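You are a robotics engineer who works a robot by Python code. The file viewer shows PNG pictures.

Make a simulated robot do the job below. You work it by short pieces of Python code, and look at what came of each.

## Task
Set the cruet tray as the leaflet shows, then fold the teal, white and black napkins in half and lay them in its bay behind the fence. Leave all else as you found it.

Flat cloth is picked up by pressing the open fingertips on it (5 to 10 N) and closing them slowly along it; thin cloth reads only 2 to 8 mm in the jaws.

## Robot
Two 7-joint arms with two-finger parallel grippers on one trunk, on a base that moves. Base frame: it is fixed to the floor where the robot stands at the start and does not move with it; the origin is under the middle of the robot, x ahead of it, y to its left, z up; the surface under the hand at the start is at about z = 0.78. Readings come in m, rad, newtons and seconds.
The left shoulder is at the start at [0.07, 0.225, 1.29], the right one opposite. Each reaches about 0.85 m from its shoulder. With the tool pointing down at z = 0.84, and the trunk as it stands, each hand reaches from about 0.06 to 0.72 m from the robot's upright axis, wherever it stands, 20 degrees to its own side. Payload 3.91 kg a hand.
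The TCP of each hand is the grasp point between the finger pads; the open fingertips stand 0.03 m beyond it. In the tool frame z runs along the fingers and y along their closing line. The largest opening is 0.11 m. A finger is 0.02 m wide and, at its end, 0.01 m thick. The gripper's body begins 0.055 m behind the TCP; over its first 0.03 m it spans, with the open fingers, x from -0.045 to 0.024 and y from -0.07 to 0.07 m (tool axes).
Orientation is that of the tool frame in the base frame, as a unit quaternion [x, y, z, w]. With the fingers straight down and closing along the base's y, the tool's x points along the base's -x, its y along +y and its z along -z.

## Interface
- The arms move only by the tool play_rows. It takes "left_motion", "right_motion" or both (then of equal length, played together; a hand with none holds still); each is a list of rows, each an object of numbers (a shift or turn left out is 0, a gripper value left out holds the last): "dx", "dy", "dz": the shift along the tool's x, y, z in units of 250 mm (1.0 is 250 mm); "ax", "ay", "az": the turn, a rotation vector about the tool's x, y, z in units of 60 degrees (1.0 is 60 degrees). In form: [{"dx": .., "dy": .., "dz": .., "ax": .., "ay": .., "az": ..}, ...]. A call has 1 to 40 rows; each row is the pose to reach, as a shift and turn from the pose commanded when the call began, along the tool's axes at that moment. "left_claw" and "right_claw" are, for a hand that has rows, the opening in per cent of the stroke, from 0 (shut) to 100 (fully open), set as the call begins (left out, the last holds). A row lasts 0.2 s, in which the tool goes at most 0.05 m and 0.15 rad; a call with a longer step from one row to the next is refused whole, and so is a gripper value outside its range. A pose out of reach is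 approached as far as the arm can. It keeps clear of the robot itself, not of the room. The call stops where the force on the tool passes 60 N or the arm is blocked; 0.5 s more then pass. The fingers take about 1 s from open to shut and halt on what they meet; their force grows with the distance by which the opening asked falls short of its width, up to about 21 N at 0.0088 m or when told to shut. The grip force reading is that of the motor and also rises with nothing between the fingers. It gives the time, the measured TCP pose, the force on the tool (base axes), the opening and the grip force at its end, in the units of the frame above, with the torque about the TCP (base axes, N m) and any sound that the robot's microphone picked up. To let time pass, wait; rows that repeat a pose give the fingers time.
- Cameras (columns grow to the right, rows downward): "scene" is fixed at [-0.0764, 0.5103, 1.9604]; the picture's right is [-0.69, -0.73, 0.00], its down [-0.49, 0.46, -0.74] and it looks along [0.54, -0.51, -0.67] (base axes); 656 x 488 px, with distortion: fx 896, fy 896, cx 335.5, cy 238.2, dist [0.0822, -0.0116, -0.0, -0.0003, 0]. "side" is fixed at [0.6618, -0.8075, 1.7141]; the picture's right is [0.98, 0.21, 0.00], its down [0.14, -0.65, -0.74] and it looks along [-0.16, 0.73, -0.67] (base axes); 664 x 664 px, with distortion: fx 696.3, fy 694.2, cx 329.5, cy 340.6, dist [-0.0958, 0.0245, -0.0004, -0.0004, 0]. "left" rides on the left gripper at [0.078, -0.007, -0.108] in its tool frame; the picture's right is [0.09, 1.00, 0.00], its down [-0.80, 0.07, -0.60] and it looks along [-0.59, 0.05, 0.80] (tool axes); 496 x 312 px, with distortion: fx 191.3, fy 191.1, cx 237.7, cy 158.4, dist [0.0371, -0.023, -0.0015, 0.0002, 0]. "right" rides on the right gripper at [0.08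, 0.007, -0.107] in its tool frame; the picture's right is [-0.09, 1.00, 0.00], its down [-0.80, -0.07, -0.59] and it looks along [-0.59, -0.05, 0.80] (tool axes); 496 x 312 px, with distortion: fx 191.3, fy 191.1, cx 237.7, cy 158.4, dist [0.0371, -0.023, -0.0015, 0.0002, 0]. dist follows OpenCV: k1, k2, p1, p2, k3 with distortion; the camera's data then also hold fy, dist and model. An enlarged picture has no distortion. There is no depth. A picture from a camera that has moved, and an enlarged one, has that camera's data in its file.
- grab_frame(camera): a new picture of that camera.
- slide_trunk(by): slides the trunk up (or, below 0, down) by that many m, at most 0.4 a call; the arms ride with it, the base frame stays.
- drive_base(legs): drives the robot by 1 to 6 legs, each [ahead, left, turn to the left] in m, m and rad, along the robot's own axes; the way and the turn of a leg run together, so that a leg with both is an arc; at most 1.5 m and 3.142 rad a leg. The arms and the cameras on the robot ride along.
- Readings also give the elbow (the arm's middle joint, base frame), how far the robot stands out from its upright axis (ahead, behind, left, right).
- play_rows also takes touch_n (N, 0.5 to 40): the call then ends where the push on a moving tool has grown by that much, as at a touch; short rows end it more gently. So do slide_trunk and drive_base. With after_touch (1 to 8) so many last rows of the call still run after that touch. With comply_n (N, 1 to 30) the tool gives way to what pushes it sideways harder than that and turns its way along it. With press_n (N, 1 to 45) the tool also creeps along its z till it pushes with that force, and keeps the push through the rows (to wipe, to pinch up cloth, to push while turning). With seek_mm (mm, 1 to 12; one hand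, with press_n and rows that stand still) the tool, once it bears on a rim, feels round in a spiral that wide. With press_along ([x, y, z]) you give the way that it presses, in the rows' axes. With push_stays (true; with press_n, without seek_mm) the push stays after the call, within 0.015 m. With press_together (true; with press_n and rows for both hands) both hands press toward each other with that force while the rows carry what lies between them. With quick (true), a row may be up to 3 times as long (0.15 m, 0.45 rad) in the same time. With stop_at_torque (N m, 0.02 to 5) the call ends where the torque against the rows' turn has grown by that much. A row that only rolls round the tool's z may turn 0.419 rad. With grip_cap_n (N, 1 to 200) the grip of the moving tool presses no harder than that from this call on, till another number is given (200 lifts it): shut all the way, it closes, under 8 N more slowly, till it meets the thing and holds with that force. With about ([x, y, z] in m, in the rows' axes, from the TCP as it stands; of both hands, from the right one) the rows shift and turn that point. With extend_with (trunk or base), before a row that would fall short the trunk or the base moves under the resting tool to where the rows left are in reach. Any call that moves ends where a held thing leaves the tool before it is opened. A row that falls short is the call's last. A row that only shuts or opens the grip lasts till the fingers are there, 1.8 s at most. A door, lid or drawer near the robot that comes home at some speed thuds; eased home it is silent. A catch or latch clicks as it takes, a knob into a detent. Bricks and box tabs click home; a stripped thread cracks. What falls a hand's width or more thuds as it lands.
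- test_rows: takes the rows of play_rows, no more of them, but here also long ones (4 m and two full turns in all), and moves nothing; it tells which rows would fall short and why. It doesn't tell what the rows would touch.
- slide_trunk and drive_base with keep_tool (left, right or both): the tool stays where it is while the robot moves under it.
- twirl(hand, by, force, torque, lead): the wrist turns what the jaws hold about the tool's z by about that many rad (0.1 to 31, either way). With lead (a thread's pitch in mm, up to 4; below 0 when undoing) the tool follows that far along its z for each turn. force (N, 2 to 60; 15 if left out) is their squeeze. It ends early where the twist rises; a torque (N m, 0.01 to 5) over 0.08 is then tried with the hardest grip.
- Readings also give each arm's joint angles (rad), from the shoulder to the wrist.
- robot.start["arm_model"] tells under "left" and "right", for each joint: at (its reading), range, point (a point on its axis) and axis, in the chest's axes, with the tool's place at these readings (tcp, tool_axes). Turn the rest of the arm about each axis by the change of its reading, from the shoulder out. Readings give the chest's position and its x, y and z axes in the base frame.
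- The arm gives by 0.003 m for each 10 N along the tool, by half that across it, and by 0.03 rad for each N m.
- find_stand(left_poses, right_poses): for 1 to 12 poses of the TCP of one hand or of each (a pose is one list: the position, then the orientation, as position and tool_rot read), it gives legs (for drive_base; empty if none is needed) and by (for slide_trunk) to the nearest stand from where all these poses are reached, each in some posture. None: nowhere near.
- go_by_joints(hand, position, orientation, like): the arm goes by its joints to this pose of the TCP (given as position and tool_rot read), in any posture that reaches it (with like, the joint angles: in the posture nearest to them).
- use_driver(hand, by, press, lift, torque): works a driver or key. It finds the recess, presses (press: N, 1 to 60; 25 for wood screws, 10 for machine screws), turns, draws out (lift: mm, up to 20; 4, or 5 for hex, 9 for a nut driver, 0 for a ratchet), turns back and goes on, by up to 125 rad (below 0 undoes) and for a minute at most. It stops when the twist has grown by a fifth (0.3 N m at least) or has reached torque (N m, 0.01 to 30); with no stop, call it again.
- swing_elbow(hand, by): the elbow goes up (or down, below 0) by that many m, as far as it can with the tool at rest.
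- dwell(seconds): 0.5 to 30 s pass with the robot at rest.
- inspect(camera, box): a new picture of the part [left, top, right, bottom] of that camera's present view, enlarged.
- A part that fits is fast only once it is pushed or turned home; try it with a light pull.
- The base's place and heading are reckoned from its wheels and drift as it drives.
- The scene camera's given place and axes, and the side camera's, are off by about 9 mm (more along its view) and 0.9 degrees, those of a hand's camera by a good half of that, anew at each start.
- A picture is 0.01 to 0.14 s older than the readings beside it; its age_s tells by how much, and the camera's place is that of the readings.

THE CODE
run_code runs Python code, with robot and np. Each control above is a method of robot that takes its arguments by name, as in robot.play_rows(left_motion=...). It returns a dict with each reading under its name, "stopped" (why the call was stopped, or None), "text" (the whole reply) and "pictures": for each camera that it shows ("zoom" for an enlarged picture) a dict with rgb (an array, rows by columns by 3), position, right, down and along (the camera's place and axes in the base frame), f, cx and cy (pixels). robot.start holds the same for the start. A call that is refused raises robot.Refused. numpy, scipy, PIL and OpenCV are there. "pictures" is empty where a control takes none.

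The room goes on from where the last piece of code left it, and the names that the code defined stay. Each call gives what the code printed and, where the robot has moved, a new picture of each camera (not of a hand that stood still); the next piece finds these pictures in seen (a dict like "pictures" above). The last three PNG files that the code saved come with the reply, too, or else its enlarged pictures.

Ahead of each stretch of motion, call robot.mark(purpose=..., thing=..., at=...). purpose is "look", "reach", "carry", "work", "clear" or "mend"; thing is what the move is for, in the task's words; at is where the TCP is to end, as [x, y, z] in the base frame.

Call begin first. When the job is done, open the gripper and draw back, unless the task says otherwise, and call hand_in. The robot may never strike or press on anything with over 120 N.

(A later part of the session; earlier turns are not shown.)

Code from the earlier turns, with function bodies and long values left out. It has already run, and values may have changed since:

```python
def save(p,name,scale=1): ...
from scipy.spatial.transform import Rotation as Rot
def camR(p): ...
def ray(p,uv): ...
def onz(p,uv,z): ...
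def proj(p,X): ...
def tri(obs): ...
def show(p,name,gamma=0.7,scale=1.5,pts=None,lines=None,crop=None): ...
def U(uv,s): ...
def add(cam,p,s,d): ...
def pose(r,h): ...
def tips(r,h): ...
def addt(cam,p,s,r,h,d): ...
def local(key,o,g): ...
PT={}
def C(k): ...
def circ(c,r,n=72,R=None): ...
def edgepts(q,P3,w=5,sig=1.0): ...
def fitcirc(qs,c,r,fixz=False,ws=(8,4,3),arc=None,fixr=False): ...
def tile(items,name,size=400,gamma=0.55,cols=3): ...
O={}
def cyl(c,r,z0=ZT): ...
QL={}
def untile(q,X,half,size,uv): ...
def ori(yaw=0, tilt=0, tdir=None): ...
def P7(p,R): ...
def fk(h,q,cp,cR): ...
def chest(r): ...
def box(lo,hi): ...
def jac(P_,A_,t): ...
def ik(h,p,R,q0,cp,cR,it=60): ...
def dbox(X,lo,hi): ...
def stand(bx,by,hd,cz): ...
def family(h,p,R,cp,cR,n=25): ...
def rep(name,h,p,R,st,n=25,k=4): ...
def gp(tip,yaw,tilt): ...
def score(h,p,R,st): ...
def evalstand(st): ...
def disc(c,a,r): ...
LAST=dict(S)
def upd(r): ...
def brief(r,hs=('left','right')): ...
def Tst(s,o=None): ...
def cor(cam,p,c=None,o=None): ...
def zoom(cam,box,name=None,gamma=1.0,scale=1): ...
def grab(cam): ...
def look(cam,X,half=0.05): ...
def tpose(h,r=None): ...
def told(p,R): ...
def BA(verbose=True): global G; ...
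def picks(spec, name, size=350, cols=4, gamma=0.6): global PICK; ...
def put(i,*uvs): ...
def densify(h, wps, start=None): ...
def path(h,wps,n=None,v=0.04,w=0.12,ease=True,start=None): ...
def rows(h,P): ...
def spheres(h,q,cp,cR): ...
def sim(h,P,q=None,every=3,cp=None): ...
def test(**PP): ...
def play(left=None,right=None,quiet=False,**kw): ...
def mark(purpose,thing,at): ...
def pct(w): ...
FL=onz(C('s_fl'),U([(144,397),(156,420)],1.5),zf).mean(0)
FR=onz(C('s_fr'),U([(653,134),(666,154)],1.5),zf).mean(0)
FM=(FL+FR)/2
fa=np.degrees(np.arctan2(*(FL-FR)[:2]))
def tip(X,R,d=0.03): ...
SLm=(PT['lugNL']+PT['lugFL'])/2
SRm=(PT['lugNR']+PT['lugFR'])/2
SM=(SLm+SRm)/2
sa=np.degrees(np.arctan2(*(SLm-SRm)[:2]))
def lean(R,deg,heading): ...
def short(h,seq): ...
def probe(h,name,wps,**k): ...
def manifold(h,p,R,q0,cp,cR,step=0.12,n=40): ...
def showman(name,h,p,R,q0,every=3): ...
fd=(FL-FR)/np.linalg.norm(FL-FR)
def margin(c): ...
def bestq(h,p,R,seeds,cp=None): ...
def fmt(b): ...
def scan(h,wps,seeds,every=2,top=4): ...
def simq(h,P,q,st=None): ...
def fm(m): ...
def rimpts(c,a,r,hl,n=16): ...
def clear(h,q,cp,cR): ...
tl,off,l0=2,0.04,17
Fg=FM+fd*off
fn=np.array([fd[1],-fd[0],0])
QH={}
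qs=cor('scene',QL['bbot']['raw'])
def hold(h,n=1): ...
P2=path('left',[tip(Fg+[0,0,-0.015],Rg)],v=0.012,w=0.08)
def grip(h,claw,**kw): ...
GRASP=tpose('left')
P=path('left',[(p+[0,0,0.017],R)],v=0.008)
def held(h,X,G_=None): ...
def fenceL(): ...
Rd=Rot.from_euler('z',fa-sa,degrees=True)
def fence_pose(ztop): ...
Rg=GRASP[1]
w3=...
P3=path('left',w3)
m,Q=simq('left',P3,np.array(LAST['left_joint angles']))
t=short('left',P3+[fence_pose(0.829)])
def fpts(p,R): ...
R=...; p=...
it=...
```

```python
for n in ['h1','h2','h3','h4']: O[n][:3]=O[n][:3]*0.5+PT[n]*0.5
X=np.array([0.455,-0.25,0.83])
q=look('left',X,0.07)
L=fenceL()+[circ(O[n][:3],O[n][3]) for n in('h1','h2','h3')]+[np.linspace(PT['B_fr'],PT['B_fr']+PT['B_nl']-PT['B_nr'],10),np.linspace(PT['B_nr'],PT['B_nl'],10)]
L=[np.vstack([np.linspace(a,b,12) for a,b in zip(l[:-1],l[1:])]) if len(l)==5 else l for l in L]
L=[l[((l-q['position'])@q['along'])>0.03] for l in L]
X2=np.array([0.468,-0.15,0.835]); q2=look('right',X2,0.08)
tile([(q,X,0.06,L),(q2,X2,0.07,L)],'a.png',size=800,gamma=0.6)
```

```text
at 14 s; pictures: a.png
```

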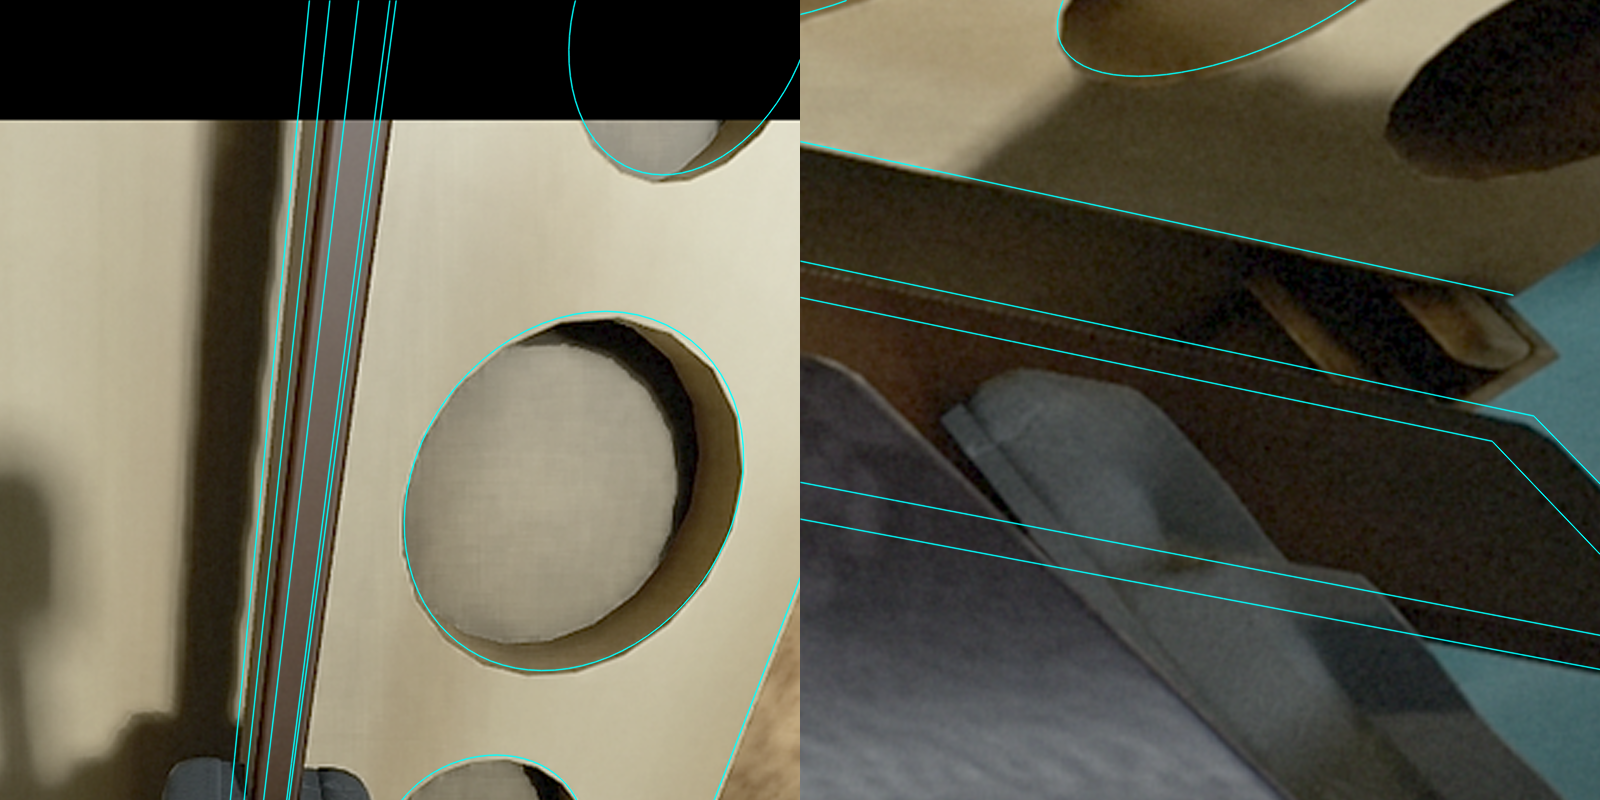

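```python
def fp(z): 
    p,R=fence_pose(z); return p+[0.0003,0,0],R
P=[fp(0.864),fp(0.862)]+[fp(z) for z in np.arange(0.858,0.8265,-0.0045)]+[fp(0.8262)]
mark('carry','fence',P[-1][0]); play(left=P,touch_n=6)
print('fence top z',held('left',[FL,FR]))
it=[]
for cam,X in(('side',SRm),('right',SLm)):
    it.append((look(cam,X,0.04),X,0.03,fenceL()))
tile(it,'a.png',size=550,cols=2,gamma=0.55)
```

```text
t 16.6 stopped: stopped in row 9 (left hand): the force on the tool changed by as much as was asked; the commanded pose now lies on the row's line, as far along as the tool got
  left [ 0.4682 -0.1951  0.855 ] F [-1.7, 1.3, 2.0] T [-0.2, -0.15, 0.12] open 0.0053 grip 21.1 elbow [0.293, 0.1, 0.954] q [0.26, -0.059, -1.131, 1.71, 0.74, -1.913, 2.007]
  > left joints allow a turn about the tool's z of: [1.745, -1.222]
  > stopped in row 9 (left hand): the force on the tool changed by as much as was asked; the commanded pose now lies on the row's line, as far along as the tool got
   true [ 0.4698 -0.1959  0.855 ] err mm [ 0.3  0.6 14. ] deg [-0.74  0.18  0.29]
fence top z [[ 0.4689 -0.0884  0.8388]
 [ 0.4727 -0.3858  0.8426]]
at 17 s; pictures: scene, left, side, a.png
```

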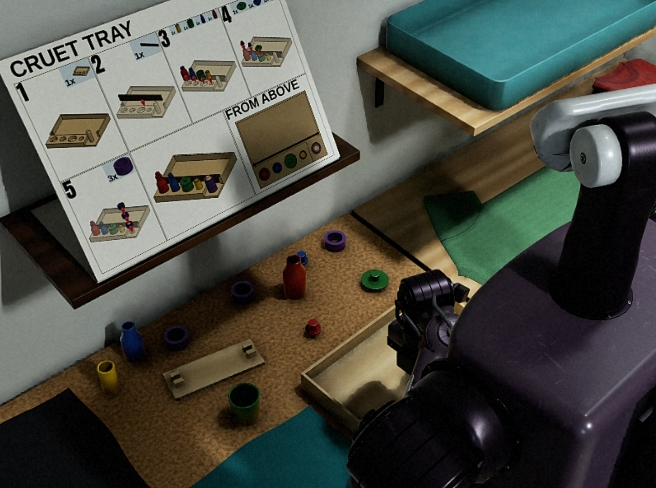

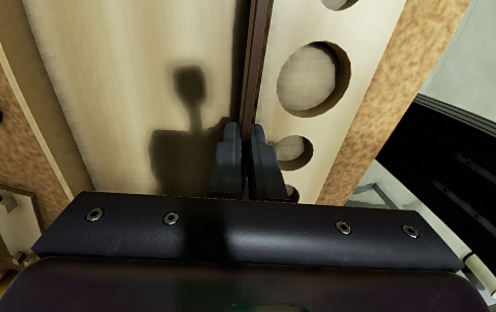

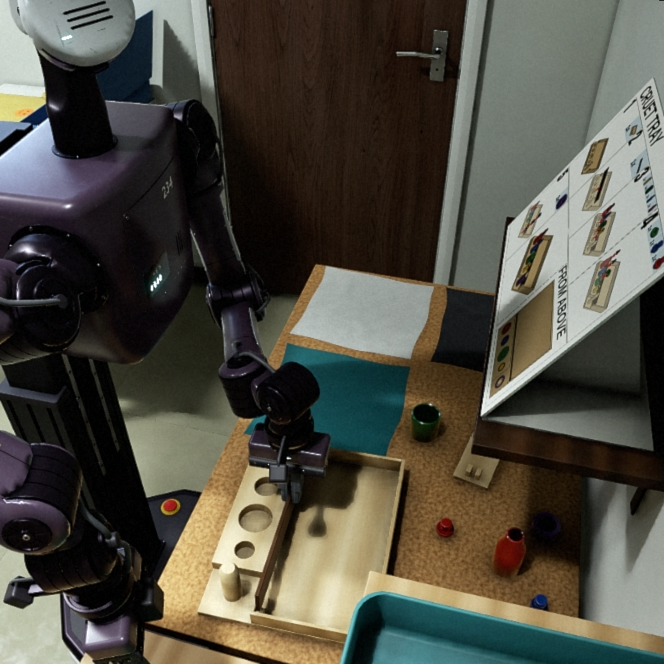

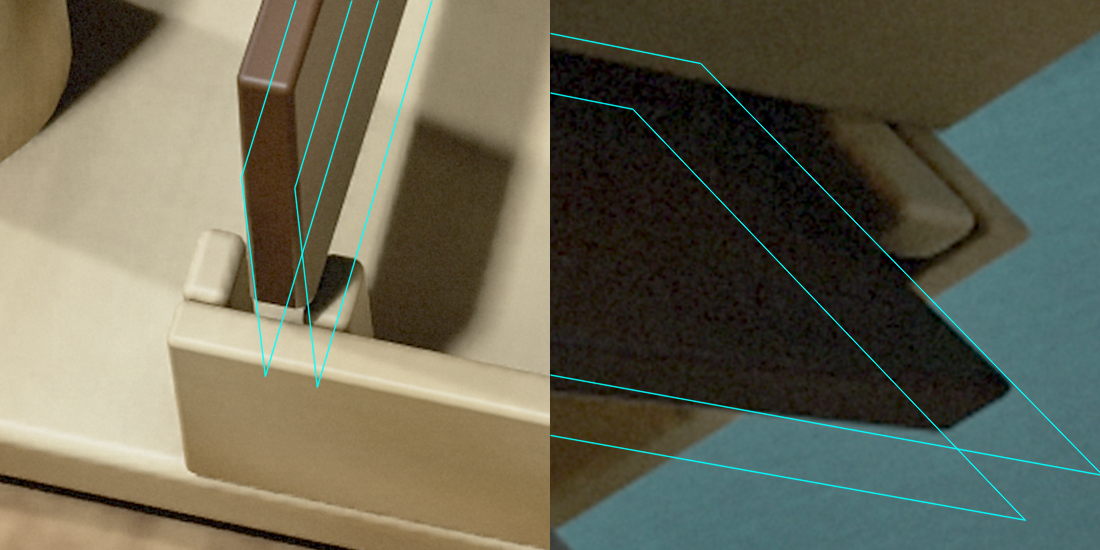

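```python
p,R=tpose('left')
R2=Rot.from_euler('z',-0.3,degrees=True)*R; p2=p+[-0.0007,0,0.0005]
P=[(p2,R2),(p2,R2)]+[(p2+[0,0,-d],Rot.from_euler('x',d/0.012*1.0,degrees=True)*R2) for d in (0.002,0.005,0.008,0.011,0.0135)]
mark('mend','fence',P[-1][0]); play(left=P,touch_n=9)
it=[]
for cam,X in(('side',SRm),('right',SLm)):
    it.append((look(cam,X,0.04),X,0.03,fenceL()))
tile(it,'a.png',size=550,cols=2,gamma=0.55)
```

```text
t 18.3 stopped: stopped in row 6 (left hand): the force on the tool changed by as much as was asked; the commanded pose now lies on the row's line, as far along as the tool got
  left [ 0.4678 -0.1949  0.8538] F [1.0, 0.1, 0.7] T [0.04, 0.38, 0.02] open 0.0053 grip 20.9 elbow [0.295, 0.099, 0.955] q [0.269, -0.061, -1.138, 1.7, 0.735, -1.923, 2.011]
  > left joints allow a turn about the tool's z of: [1.745, -1.222]
  > stopped in row 6 (left hand): the force on the tool changed by as much as was asked; the commanded pose now lies on the row's line, as far along as the tool got
   true [ 0.4694 -0.1957  0.8538] err mm [ 0.3  0.2 11.8] deg [-0.23  0.07 -0.35]
at 18 s; pictures: scene, side, a.png
```

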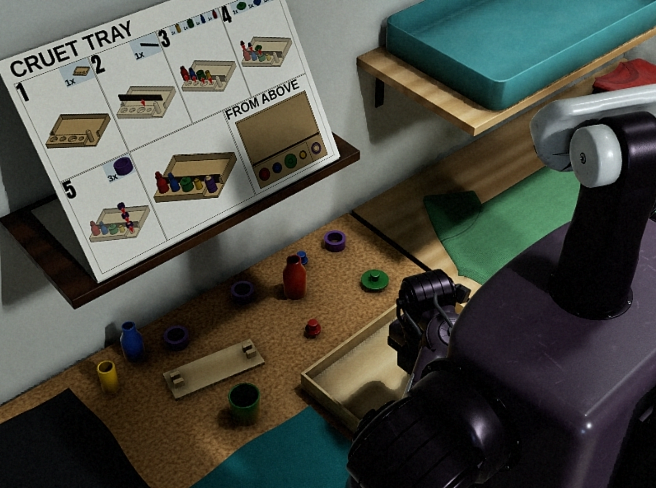

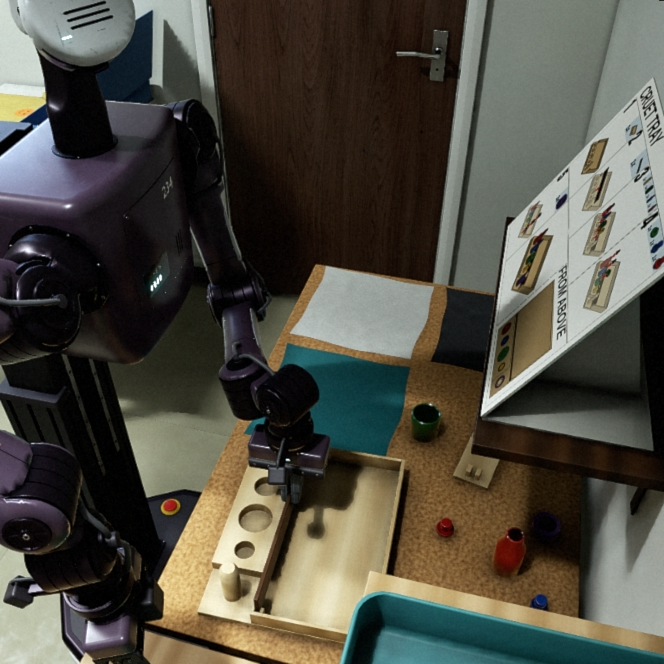

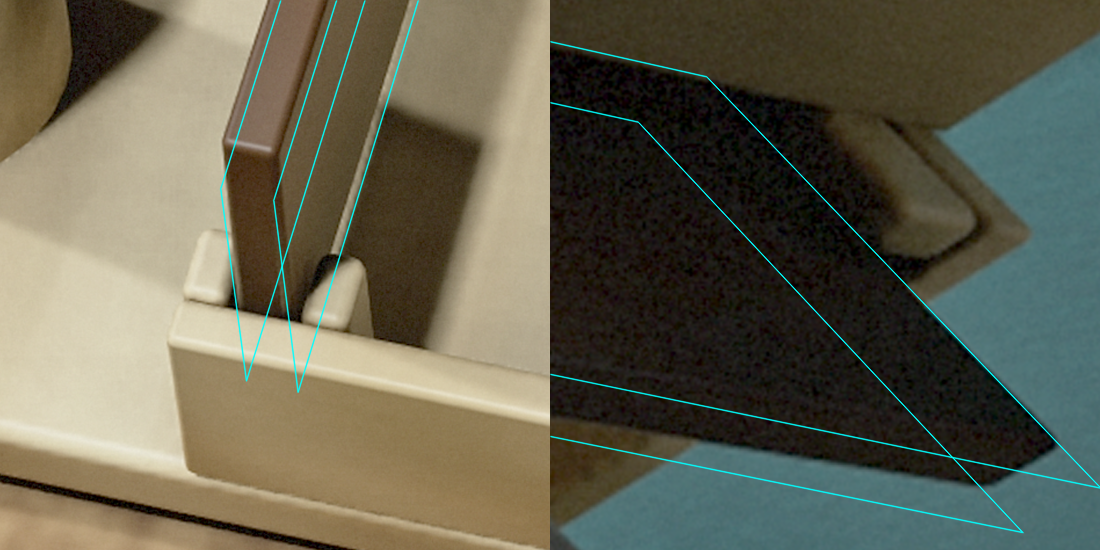

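```python
def onplane(q,uv,n,P0):
    d=ray(q,uv)[0]; return q['position']+d*((np.array(P0)-q['position'])@n)/(d@n)
qa,qb=it[0][0],it[1][0]
ua=untile(qa,SRm,0.03,550,(251,147)); ub=untile(qb,SLm,0.03,550,(1023-550,466))
for y in (-0.3855,-0.3865): print('R',onplane(qa,ua,np.array([0,1,0]),[0,y,0]))
for y in (-0.0875,-0.0885): print('L',onplane(qb,ub,np.array([0,1,0]),[0,y,0]))
X=np.array([0.47,-0.30,0.84]); q=look('side',X,0.12)
tile([(q,X,0.11,fenceL())],'a.png',size=900,gamma=0.55)
print(held('left',[FL,FR]))
```

```text
R [ 0.4713 -0.3855  0.8484]
R [ 0.4718 -0.3865  0.8505]
L [ 0.4697 -0.0875  0.8352]
L [ 0.4693 -0.0885  0.8356]
[[ 0.4697 -0.088   0.8393]
 [ 0.4701 -0.3854  0.8385]]
at 18 s; pictures: a.png
```

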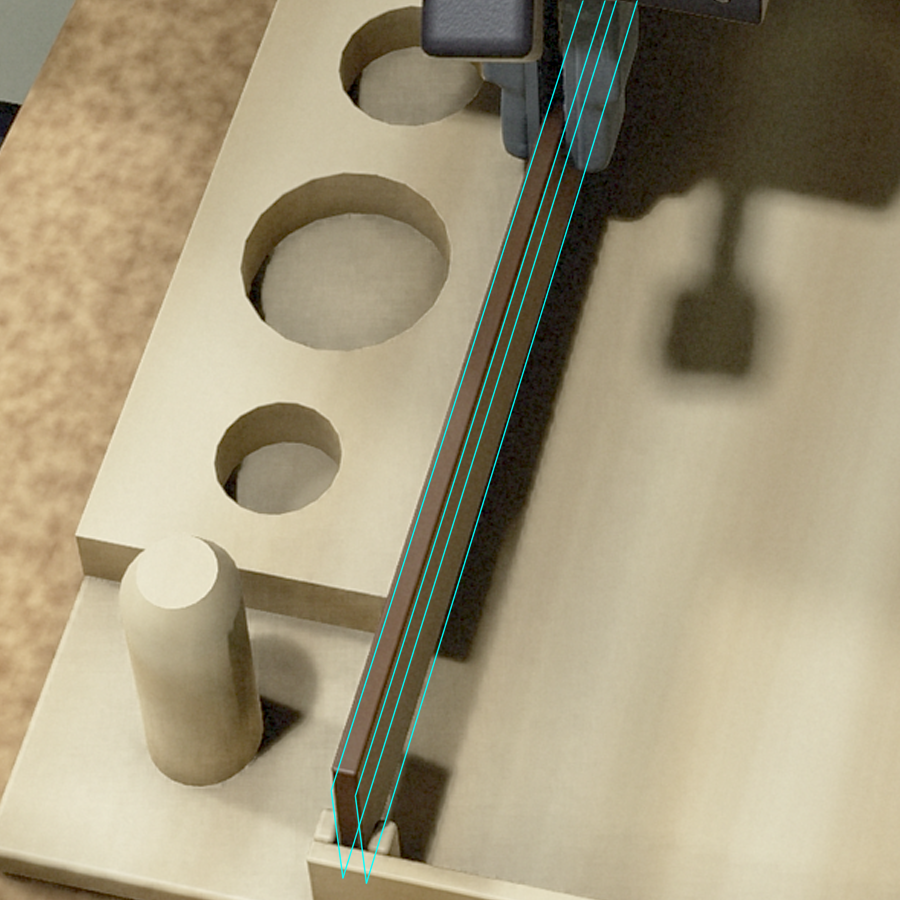

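```python
p,R=tpose('left'); piv=np.array([p[0],p[1],0.820])
def pz(a,d):
    Q=Rot.from_euler('xz',[a,0.15],degrees=True); return piv+Q.apply(p-piv)+[0,0,-d],Q*R
P=[pz(1.2,0.001),pz(2.3,0.003),pz(2.4,0.006),pz(2.4,0.008),pz(2.4,0.010),pz(2.4,0.0115),pz(2.4,0.0125)]
mark('carry','fence',P[-1][0]); play(left=P,touch_n=10)
FR0=np.array([0.4712,-0.3857,0.829]); FL0=np.array([0.469,-0.0887,0.829])
seat=[[FR0+[s*.00275,0,0],FL0+[s*.00275,0,0]] for s in(-1,1)]+[[F+[.00275,0,0],F-[.00275,0,0]] for F in(FR0,FL0)]
it=[]
for cam,X in(('side',SRm),('right',SLm)):
    it.append((look(cam,X,0.04),X,0.03,seat))
tile(it,'a.png',size=550,cols=2,gamma=0.55)
```

```text
t 20.5 stopped: stopped in row 7 (left hand): the force on the tool changed by as much as was asked; the commanded pose now lies on the row's line, as far along as the tool got
  left [ 0.467  -0.1964  0.8448] F [0.8, 0.5, 0.5] T [-0.18, 0.26, -0.04] open 0.0053 grip 21.2 elbow [0.301, 0.097, 0.957] q [0.29, -0.068, -1.169, 1.656, 0.728, -1.925, 2.039]
  > left joints allow a turn about the tool's z of: [1.745, -1.222]
  > stopped in row 7 (left hand): the force on the tool changed by as much as was asked; the commanded pose now lies on the row's line, as far along as the tool got
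   true [ 0.4685 -0.1972  0.8448] err mm [-0.8 -0.1  3.5] deg [ 0.03 -0.16  0.01]
at 20 s; pictures: scene, left, side, a.png
```

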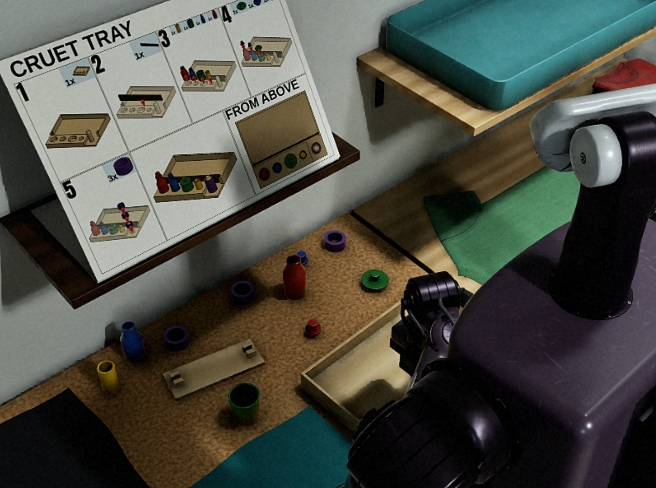

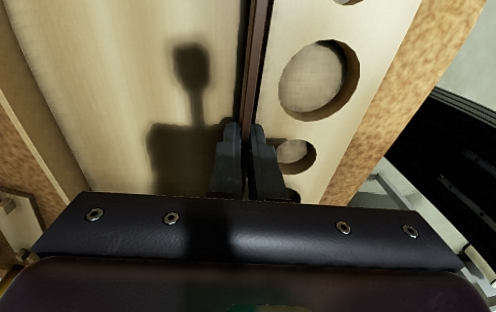

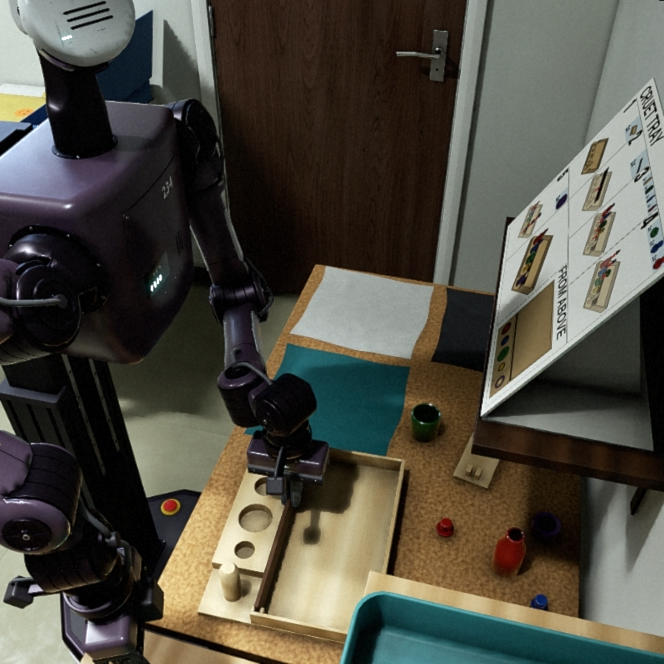

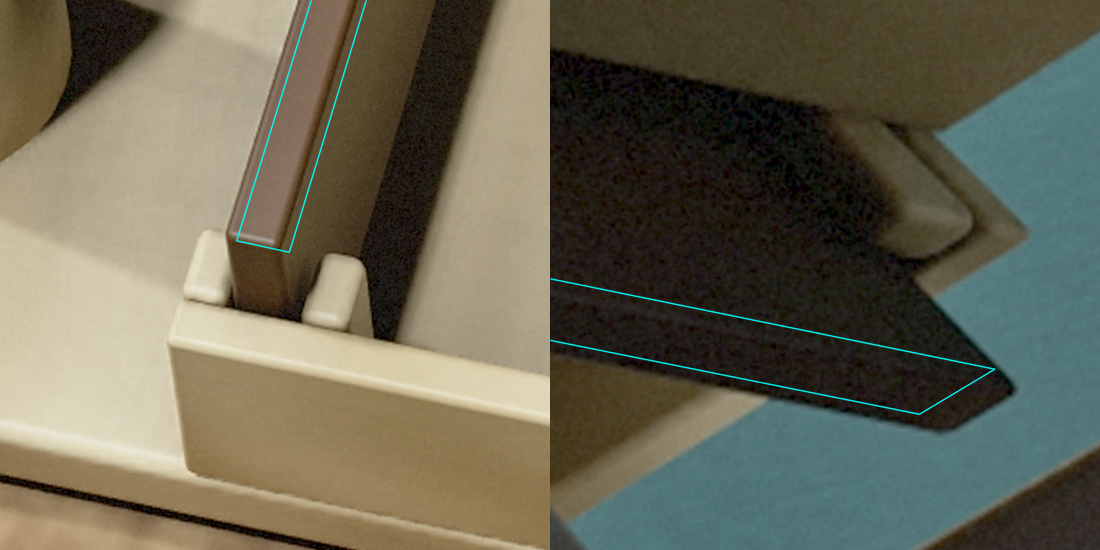

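```python
ZT=0.7775; ZF=0.7886
def at(c,z,yaw,tilt,d=0.018):
    R=ori(yaw,tilt); return np.array([c[0],c[1],z])-R.apply([0,0,d]),R
def back(pr,d): return pr[0]-pr[1].apply([0,0,d]),pr[1]
def up(pr,d): return pr[0]+[0,0,d],pr[1]
def chain(h,segs,q=None,dotest=True):
    q=np.array(LAST[h+'_joint angles'] if q is None else q); st=None; PP=[]
    for w in segs:
        P=path(h,w,start=st); m,Q=simq(h,P,q); q=Q[-1]; st=P[-1]; PP.append(P); print(len(P),fm(m),q.round(2))
    if dotest:
        A=sum(PP,[]); k=int(np.ceil(len(A)/39)); A=A[k-1::k]+[A[-1]]; print('every',k,':',short(h,A[:40])[:260])
    return PP
p,R=tpose('left')
yg=at(O['ycup'],0.819,0,30)
s1=[(p+[0,0,0.03],R,0.015,0.6),(np.array([0.56,-0.08,0.895]),ori(55,15,-10),0.06),(np.array([0.70,0.10,0.895]),ori(10,28,0),0.06),back(yg,0.05)]
s2=[yg]
yh=at(O['h1'],0.819+0.809-ZT+0.006,-50,30)
s3=[(*up(yg,0.02),0.015,0.6),(*at([0.76,0.14],0.88,0,30),0.04),(*at([0.56,-0.08],0.895,-30,30),0.1),(*up(yh,0.025),0.02),yh]
s4=[up(yh,-0.026)]
PP=chain('left',[s1,s2,s3,s4])
```

```text
18 {'sh1': (0.021, 17), 'ua': (0.004, 0), 'cam': (0.015, 12), 'jl': (0.03, 1)} [ 0.48  0.08 -0.01  1.31 -0.26 -1.26  0.26]
3 {'jl': (0.49, 0)} [ 0.56  0.1  -0.06  1.08 -0.22 -1.1   0.25]
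19 {'sh1': (0.029, 2), 'ua': (0.021, 7), 'cam': (0.016, 12), 'jl': (0.369, 7)} [ 0.27  0.04 -1.27  1.85 -0.3  -1.4   0.76]
3 {'cru': (0.027, 2), 'ua': (0.026, 0), 'cam': (0.029, 0), 'jl': (0.453, 0)} [ 0.3   0.07 -1.32  1.8  -0.26 -1.33  0.78]
every 2 : every row is in reach
at 20 s; pictures: scene, side
```

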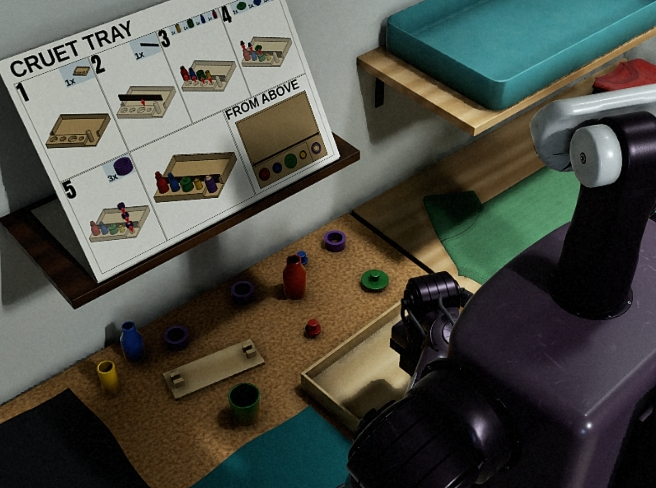

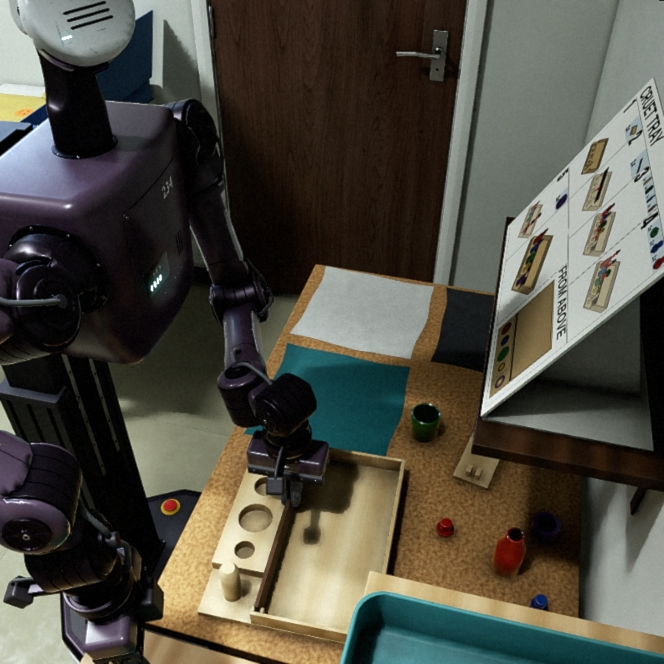

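```python
mark('clear','fence',p+[0,0,0.03]); grip('left',pct(0.046),quiet=True)
P=path('left',s1); mark('reach','yellow cup',P[-1][0]); play(left=P)
q=look('left',O['ycup'][:3]-[0,0,0.02],0.06); QH['ycup']=q
it=[(q,O['ycup'][:3]-[0,0,0.02],0.05,cyl(O['ycup'][:3],0.014,ZT))]
for cam,X in(('side',SRm),('side',SLm),('right',SLm)):
    it.append((look(cam,X,0.04),X,0.03,seat))
tile(it,'a.png',size=550,cols=2,gamma=0.55)
```

```text
t 25.6 stopped: None
  left [0.8108 0.1479 0.8782] F [0.5, 1.4, 1.4] T [-0.29, 0.24, 0.05] open 0.0465 grip 0.1 elbow [0.359, 0.145, 0.98] q [0.459, 0.03, 0.023, 1.347, -0.105, -1.281, 0.079]
  > left joints allow a turn about the tool's z of: [5.585, -1.571]
   true [0.813  0.1464 0.8782] err mm [-0.5  0.8  0.3] deg [ 0.11  0.2  -0.08]
at 26 s; pictures: scene, left, side, a.png
```

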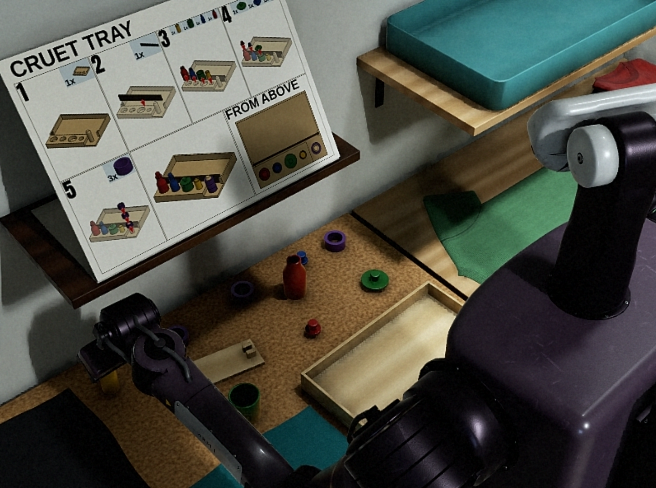

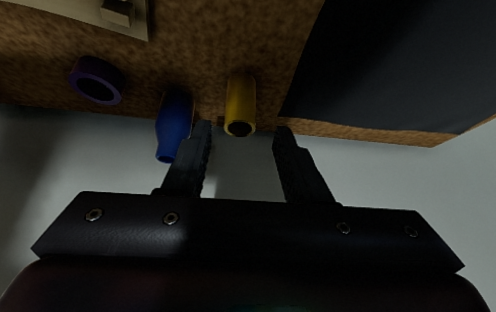

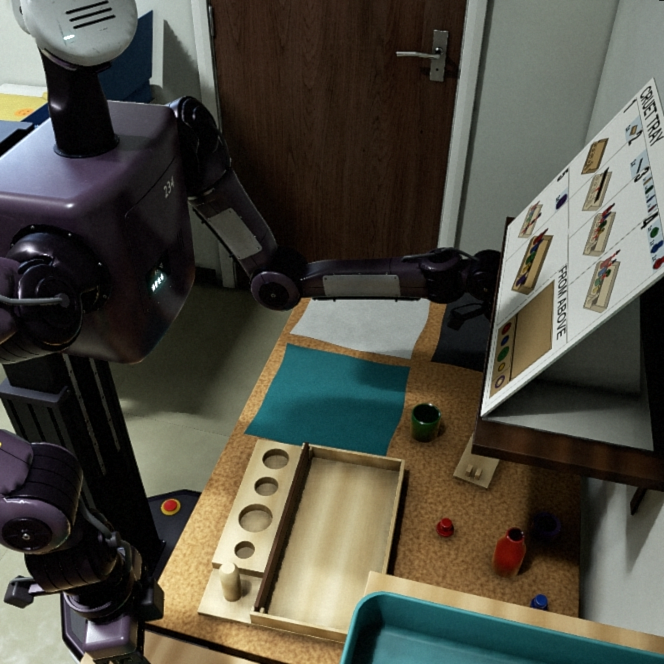

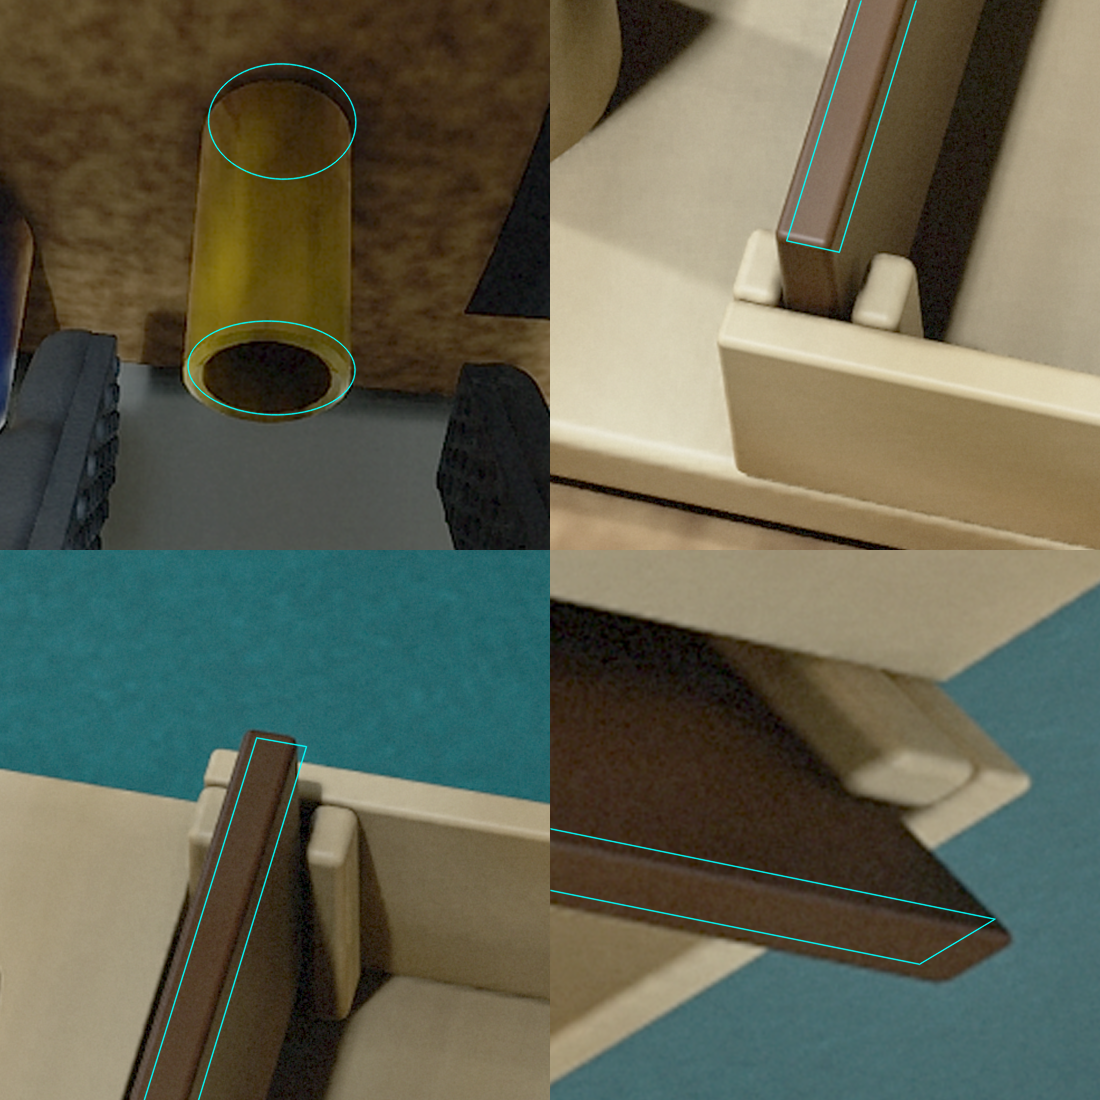

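```python
qa,qb=it[2][0],it[3][0]
print('fence L end',tri([(qa,untile(qa,SLm,.03,550,(271,733-550))),(qb,untile(qb,SLm,.03,550,(985-550,961-550)))]))
print('wall corner',tri([(qa,untile(qa,SLm,.03,550,(211,749-550))),(qb,untile(qb,SLm,.03,550,(1029-550,782-550)))]),PT['W_nl'])
qs=cor('scene',QL['ycup']['raw'])
O['ycup']=fitcirc([qs,QH['ycup']],onz(qs,proj(qs,O['ycup'][:3])[0],0.8335),0.014,ws=(6,3,2)); print(O['ycup'])
X=np.array([0.475,-0.16,0.80]); q=look('side',X,0.07)
L=[[[0.4725,-0.1,z],[0.4733,-0.22,z]] for z in(0.789,)]
tile([(QH['ycup'],O['ycup'][:3]-[0,0,0.02],0.05,cyl(O['ycup'][:3],0.014,ZT)),(q,X,0.05,[])],'a.png',size=700,gamma=0.45)
```

```text
fence L end (array([ 0.4682, -0.0899,  0.8317]), [0.0001, 0.0001])
wall corner (array([ 0.4601, -0.0843,  0.82  ]), [0.0002, 0.0002]) [ 0.4603 -0.0833  0.8187]
[0.8477 0.1456 0.833  0.0139]
at 26 s; pictures: a.png
```

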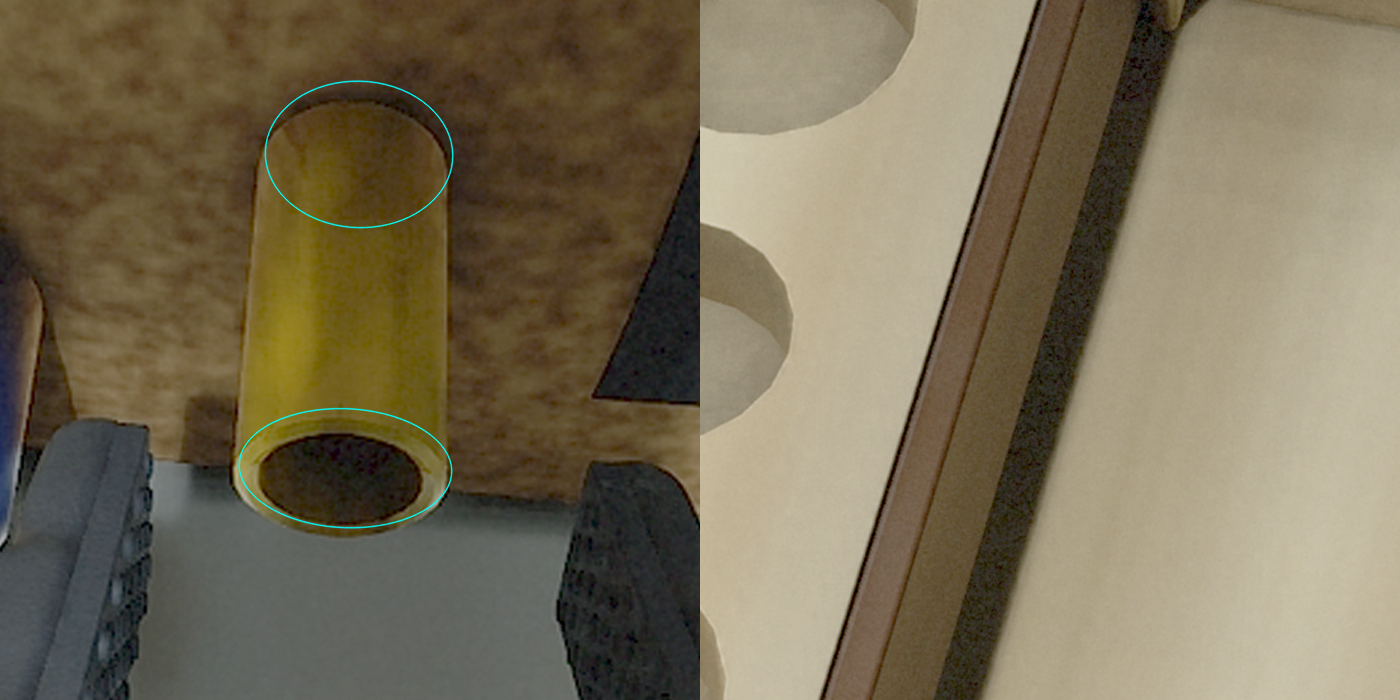

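```python
O['ycup'][:3]=[0.8475,0.1452,0.8338]
yg=at(O['ycup'],0.819,0,30)
P=path('left',[yg],v=0.018); mark('reach','yellow cup',P[-1][0]); play(left=P)
grip('left',0); GRASP=tpose('left')
q=look('left',O['ycup'][:3]-[0,0,0.025],0.05)
tile([(q,O['ycup'][:3]-[0,0,0.025],0.045,cyl(O['ycup'][:3],0.014,ZT+0.003))],'a.png',size=700,gamma=0.45)
```

```text
t 27.0 stopped: None
  left [0.8361 0.1468 0.8345] F [-1.0, 1.1, 1.6] T [-0.22, 0.0, -0.07] open 0.0465 grip 0.1 elbow [0.377, 0.147, 0.992] q [0.532, 0.035, 0.005, 1.117, -0.089, -1.119, 0.077]
  > left joints allow a turn about the tool's z of: [5.585, -1.396]
   true [0.8383 0.1453 0.8345] err mm [-0.2  0.1 -0.1] deg [-0.14 -0.27 -0.03]
t 28.0 stopped: None
  left [0.8368 0.1469 0.8342] F [-0.7, 1.2, 2.2] T [-0.32, 0.13, -0.07] open 0.0269 grip 21.2 elbow [0.379, 0.147, 0.993] q [0.538, 0.037, 0.002, 1.112, -0.086, -1.121, 0.077]
  > left joints allow a turn about the tool's z of: [5.585, -1.396]
   true [0.839  0.1454 0.8342] err mm [ 0.7  0.1 -0.3] deg [0.11 0.25 0.03]
at 28 s; pictures: scene, left, side, a.png
```

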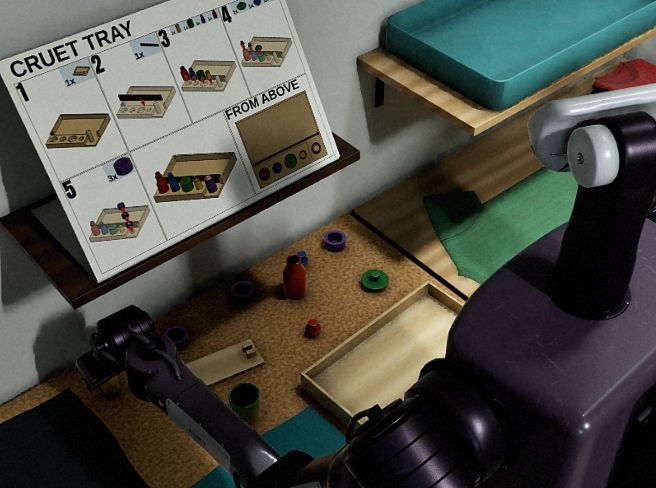

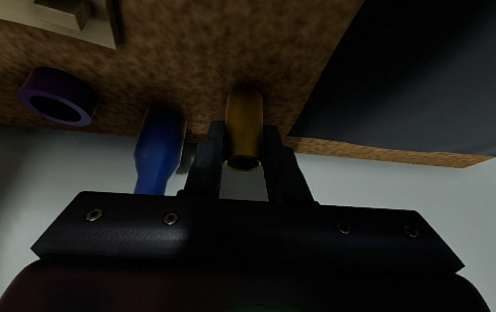

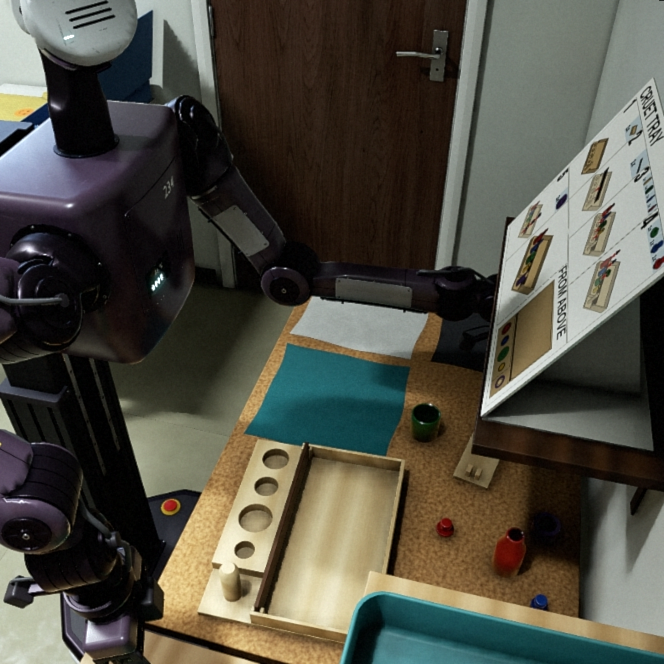

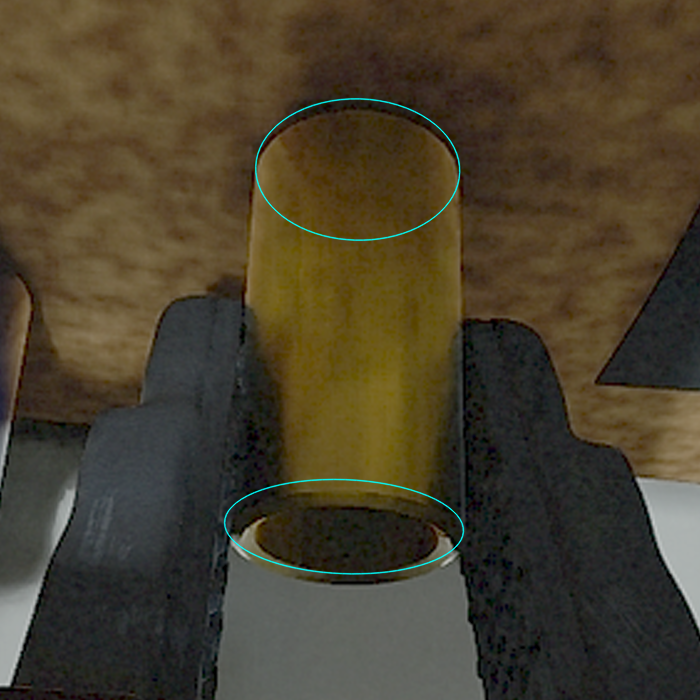

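```python
def place(c0,tgt,dyaw,dz):
    Q=Rot.from_euler('z',dyaw,degrees=True); d=Q.apply(GRASP[0]-[c0[0],c0[1],0])
    return np.array([tgt[0],tgt[1],0])+d+[0,0,dz],Q*GRASP[1]
O['ycup'][0]+=0.001
c0=O['ycup'][:3].copy(); hov=place(c0,O['h1'],-50,0.809+0.005-ZT)
s3=[(*up(GRASP,0.02),0.015,0.6),(*at([0.76,0.14],0.885,0,30),0.04),(*at([0.56,-0.08],0.895,-30,30),0.1),(*up(hov,0.035),0.02),(*hov,0,0.6)]
P=chain('left',[s3])[0]
mark('carry','yellow cup',P[-1][0]); play(left=P)
def objL(h,c0,rs):
    return [held(h,circ([c0[0],c0[1],z],r)) for z,r in rs]
def inspect_hover(h,c0,rs,hole,cams,half=0.045,zc=0.825,size=600):
    X=np.array([hole[0],hole[1],zc]); L=objL(h,c0,rs)+[circ(hole[:3],hole[3])]
    Q={c:look(c,X,half*1.25) for c in cams}
    tile([(Q[c],X,half,L) for c in cams],'a.png',size=size,cols=3,gamma=0.6); tile([(Q[c],X,half,[]) for c in cams],'b.png',size=size,cols=3,gamma=0.6); return Q
rsY=[(0.8338,0.014),(ZT+0.003,0.014)]
Q=inspect_hover('left',c0,rsY,O['h1'],['side','right','left'],zc=0.835)
```

```text
20 {'chest': (0.027, 17), 'ua': (0.021, 17), 'cam': (0.015, 14), 'jl': (0.363, 11)} [ 0.25  0.04 -1.3   1.85 -0.1  -1.4   0.58]
every 1 : every row is in reach
t 32.5 stopped: None
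  left [ 0.4172 -0.2864  0.8699] F [-0.3, 1.8, 2.4] T [-0.4, 0.15, 0.06] open 0.0269 grip 20.8 elbow [0.289, 0.133, 0.951] q [0.257, 0.054, -1.314, 1.862, -0.079, -1.4, 0.579]
  > left joints allow a turn about the tool's z of: [5.76, -1.571]
   true [ 0.4186 -0.2871  0.8699] err mm [ 1.3 -1.4 -0.8] deg [ 0.02 -0.32  0.06]
at 32 s; pictures: scene, left, side, a.png, b.png
```

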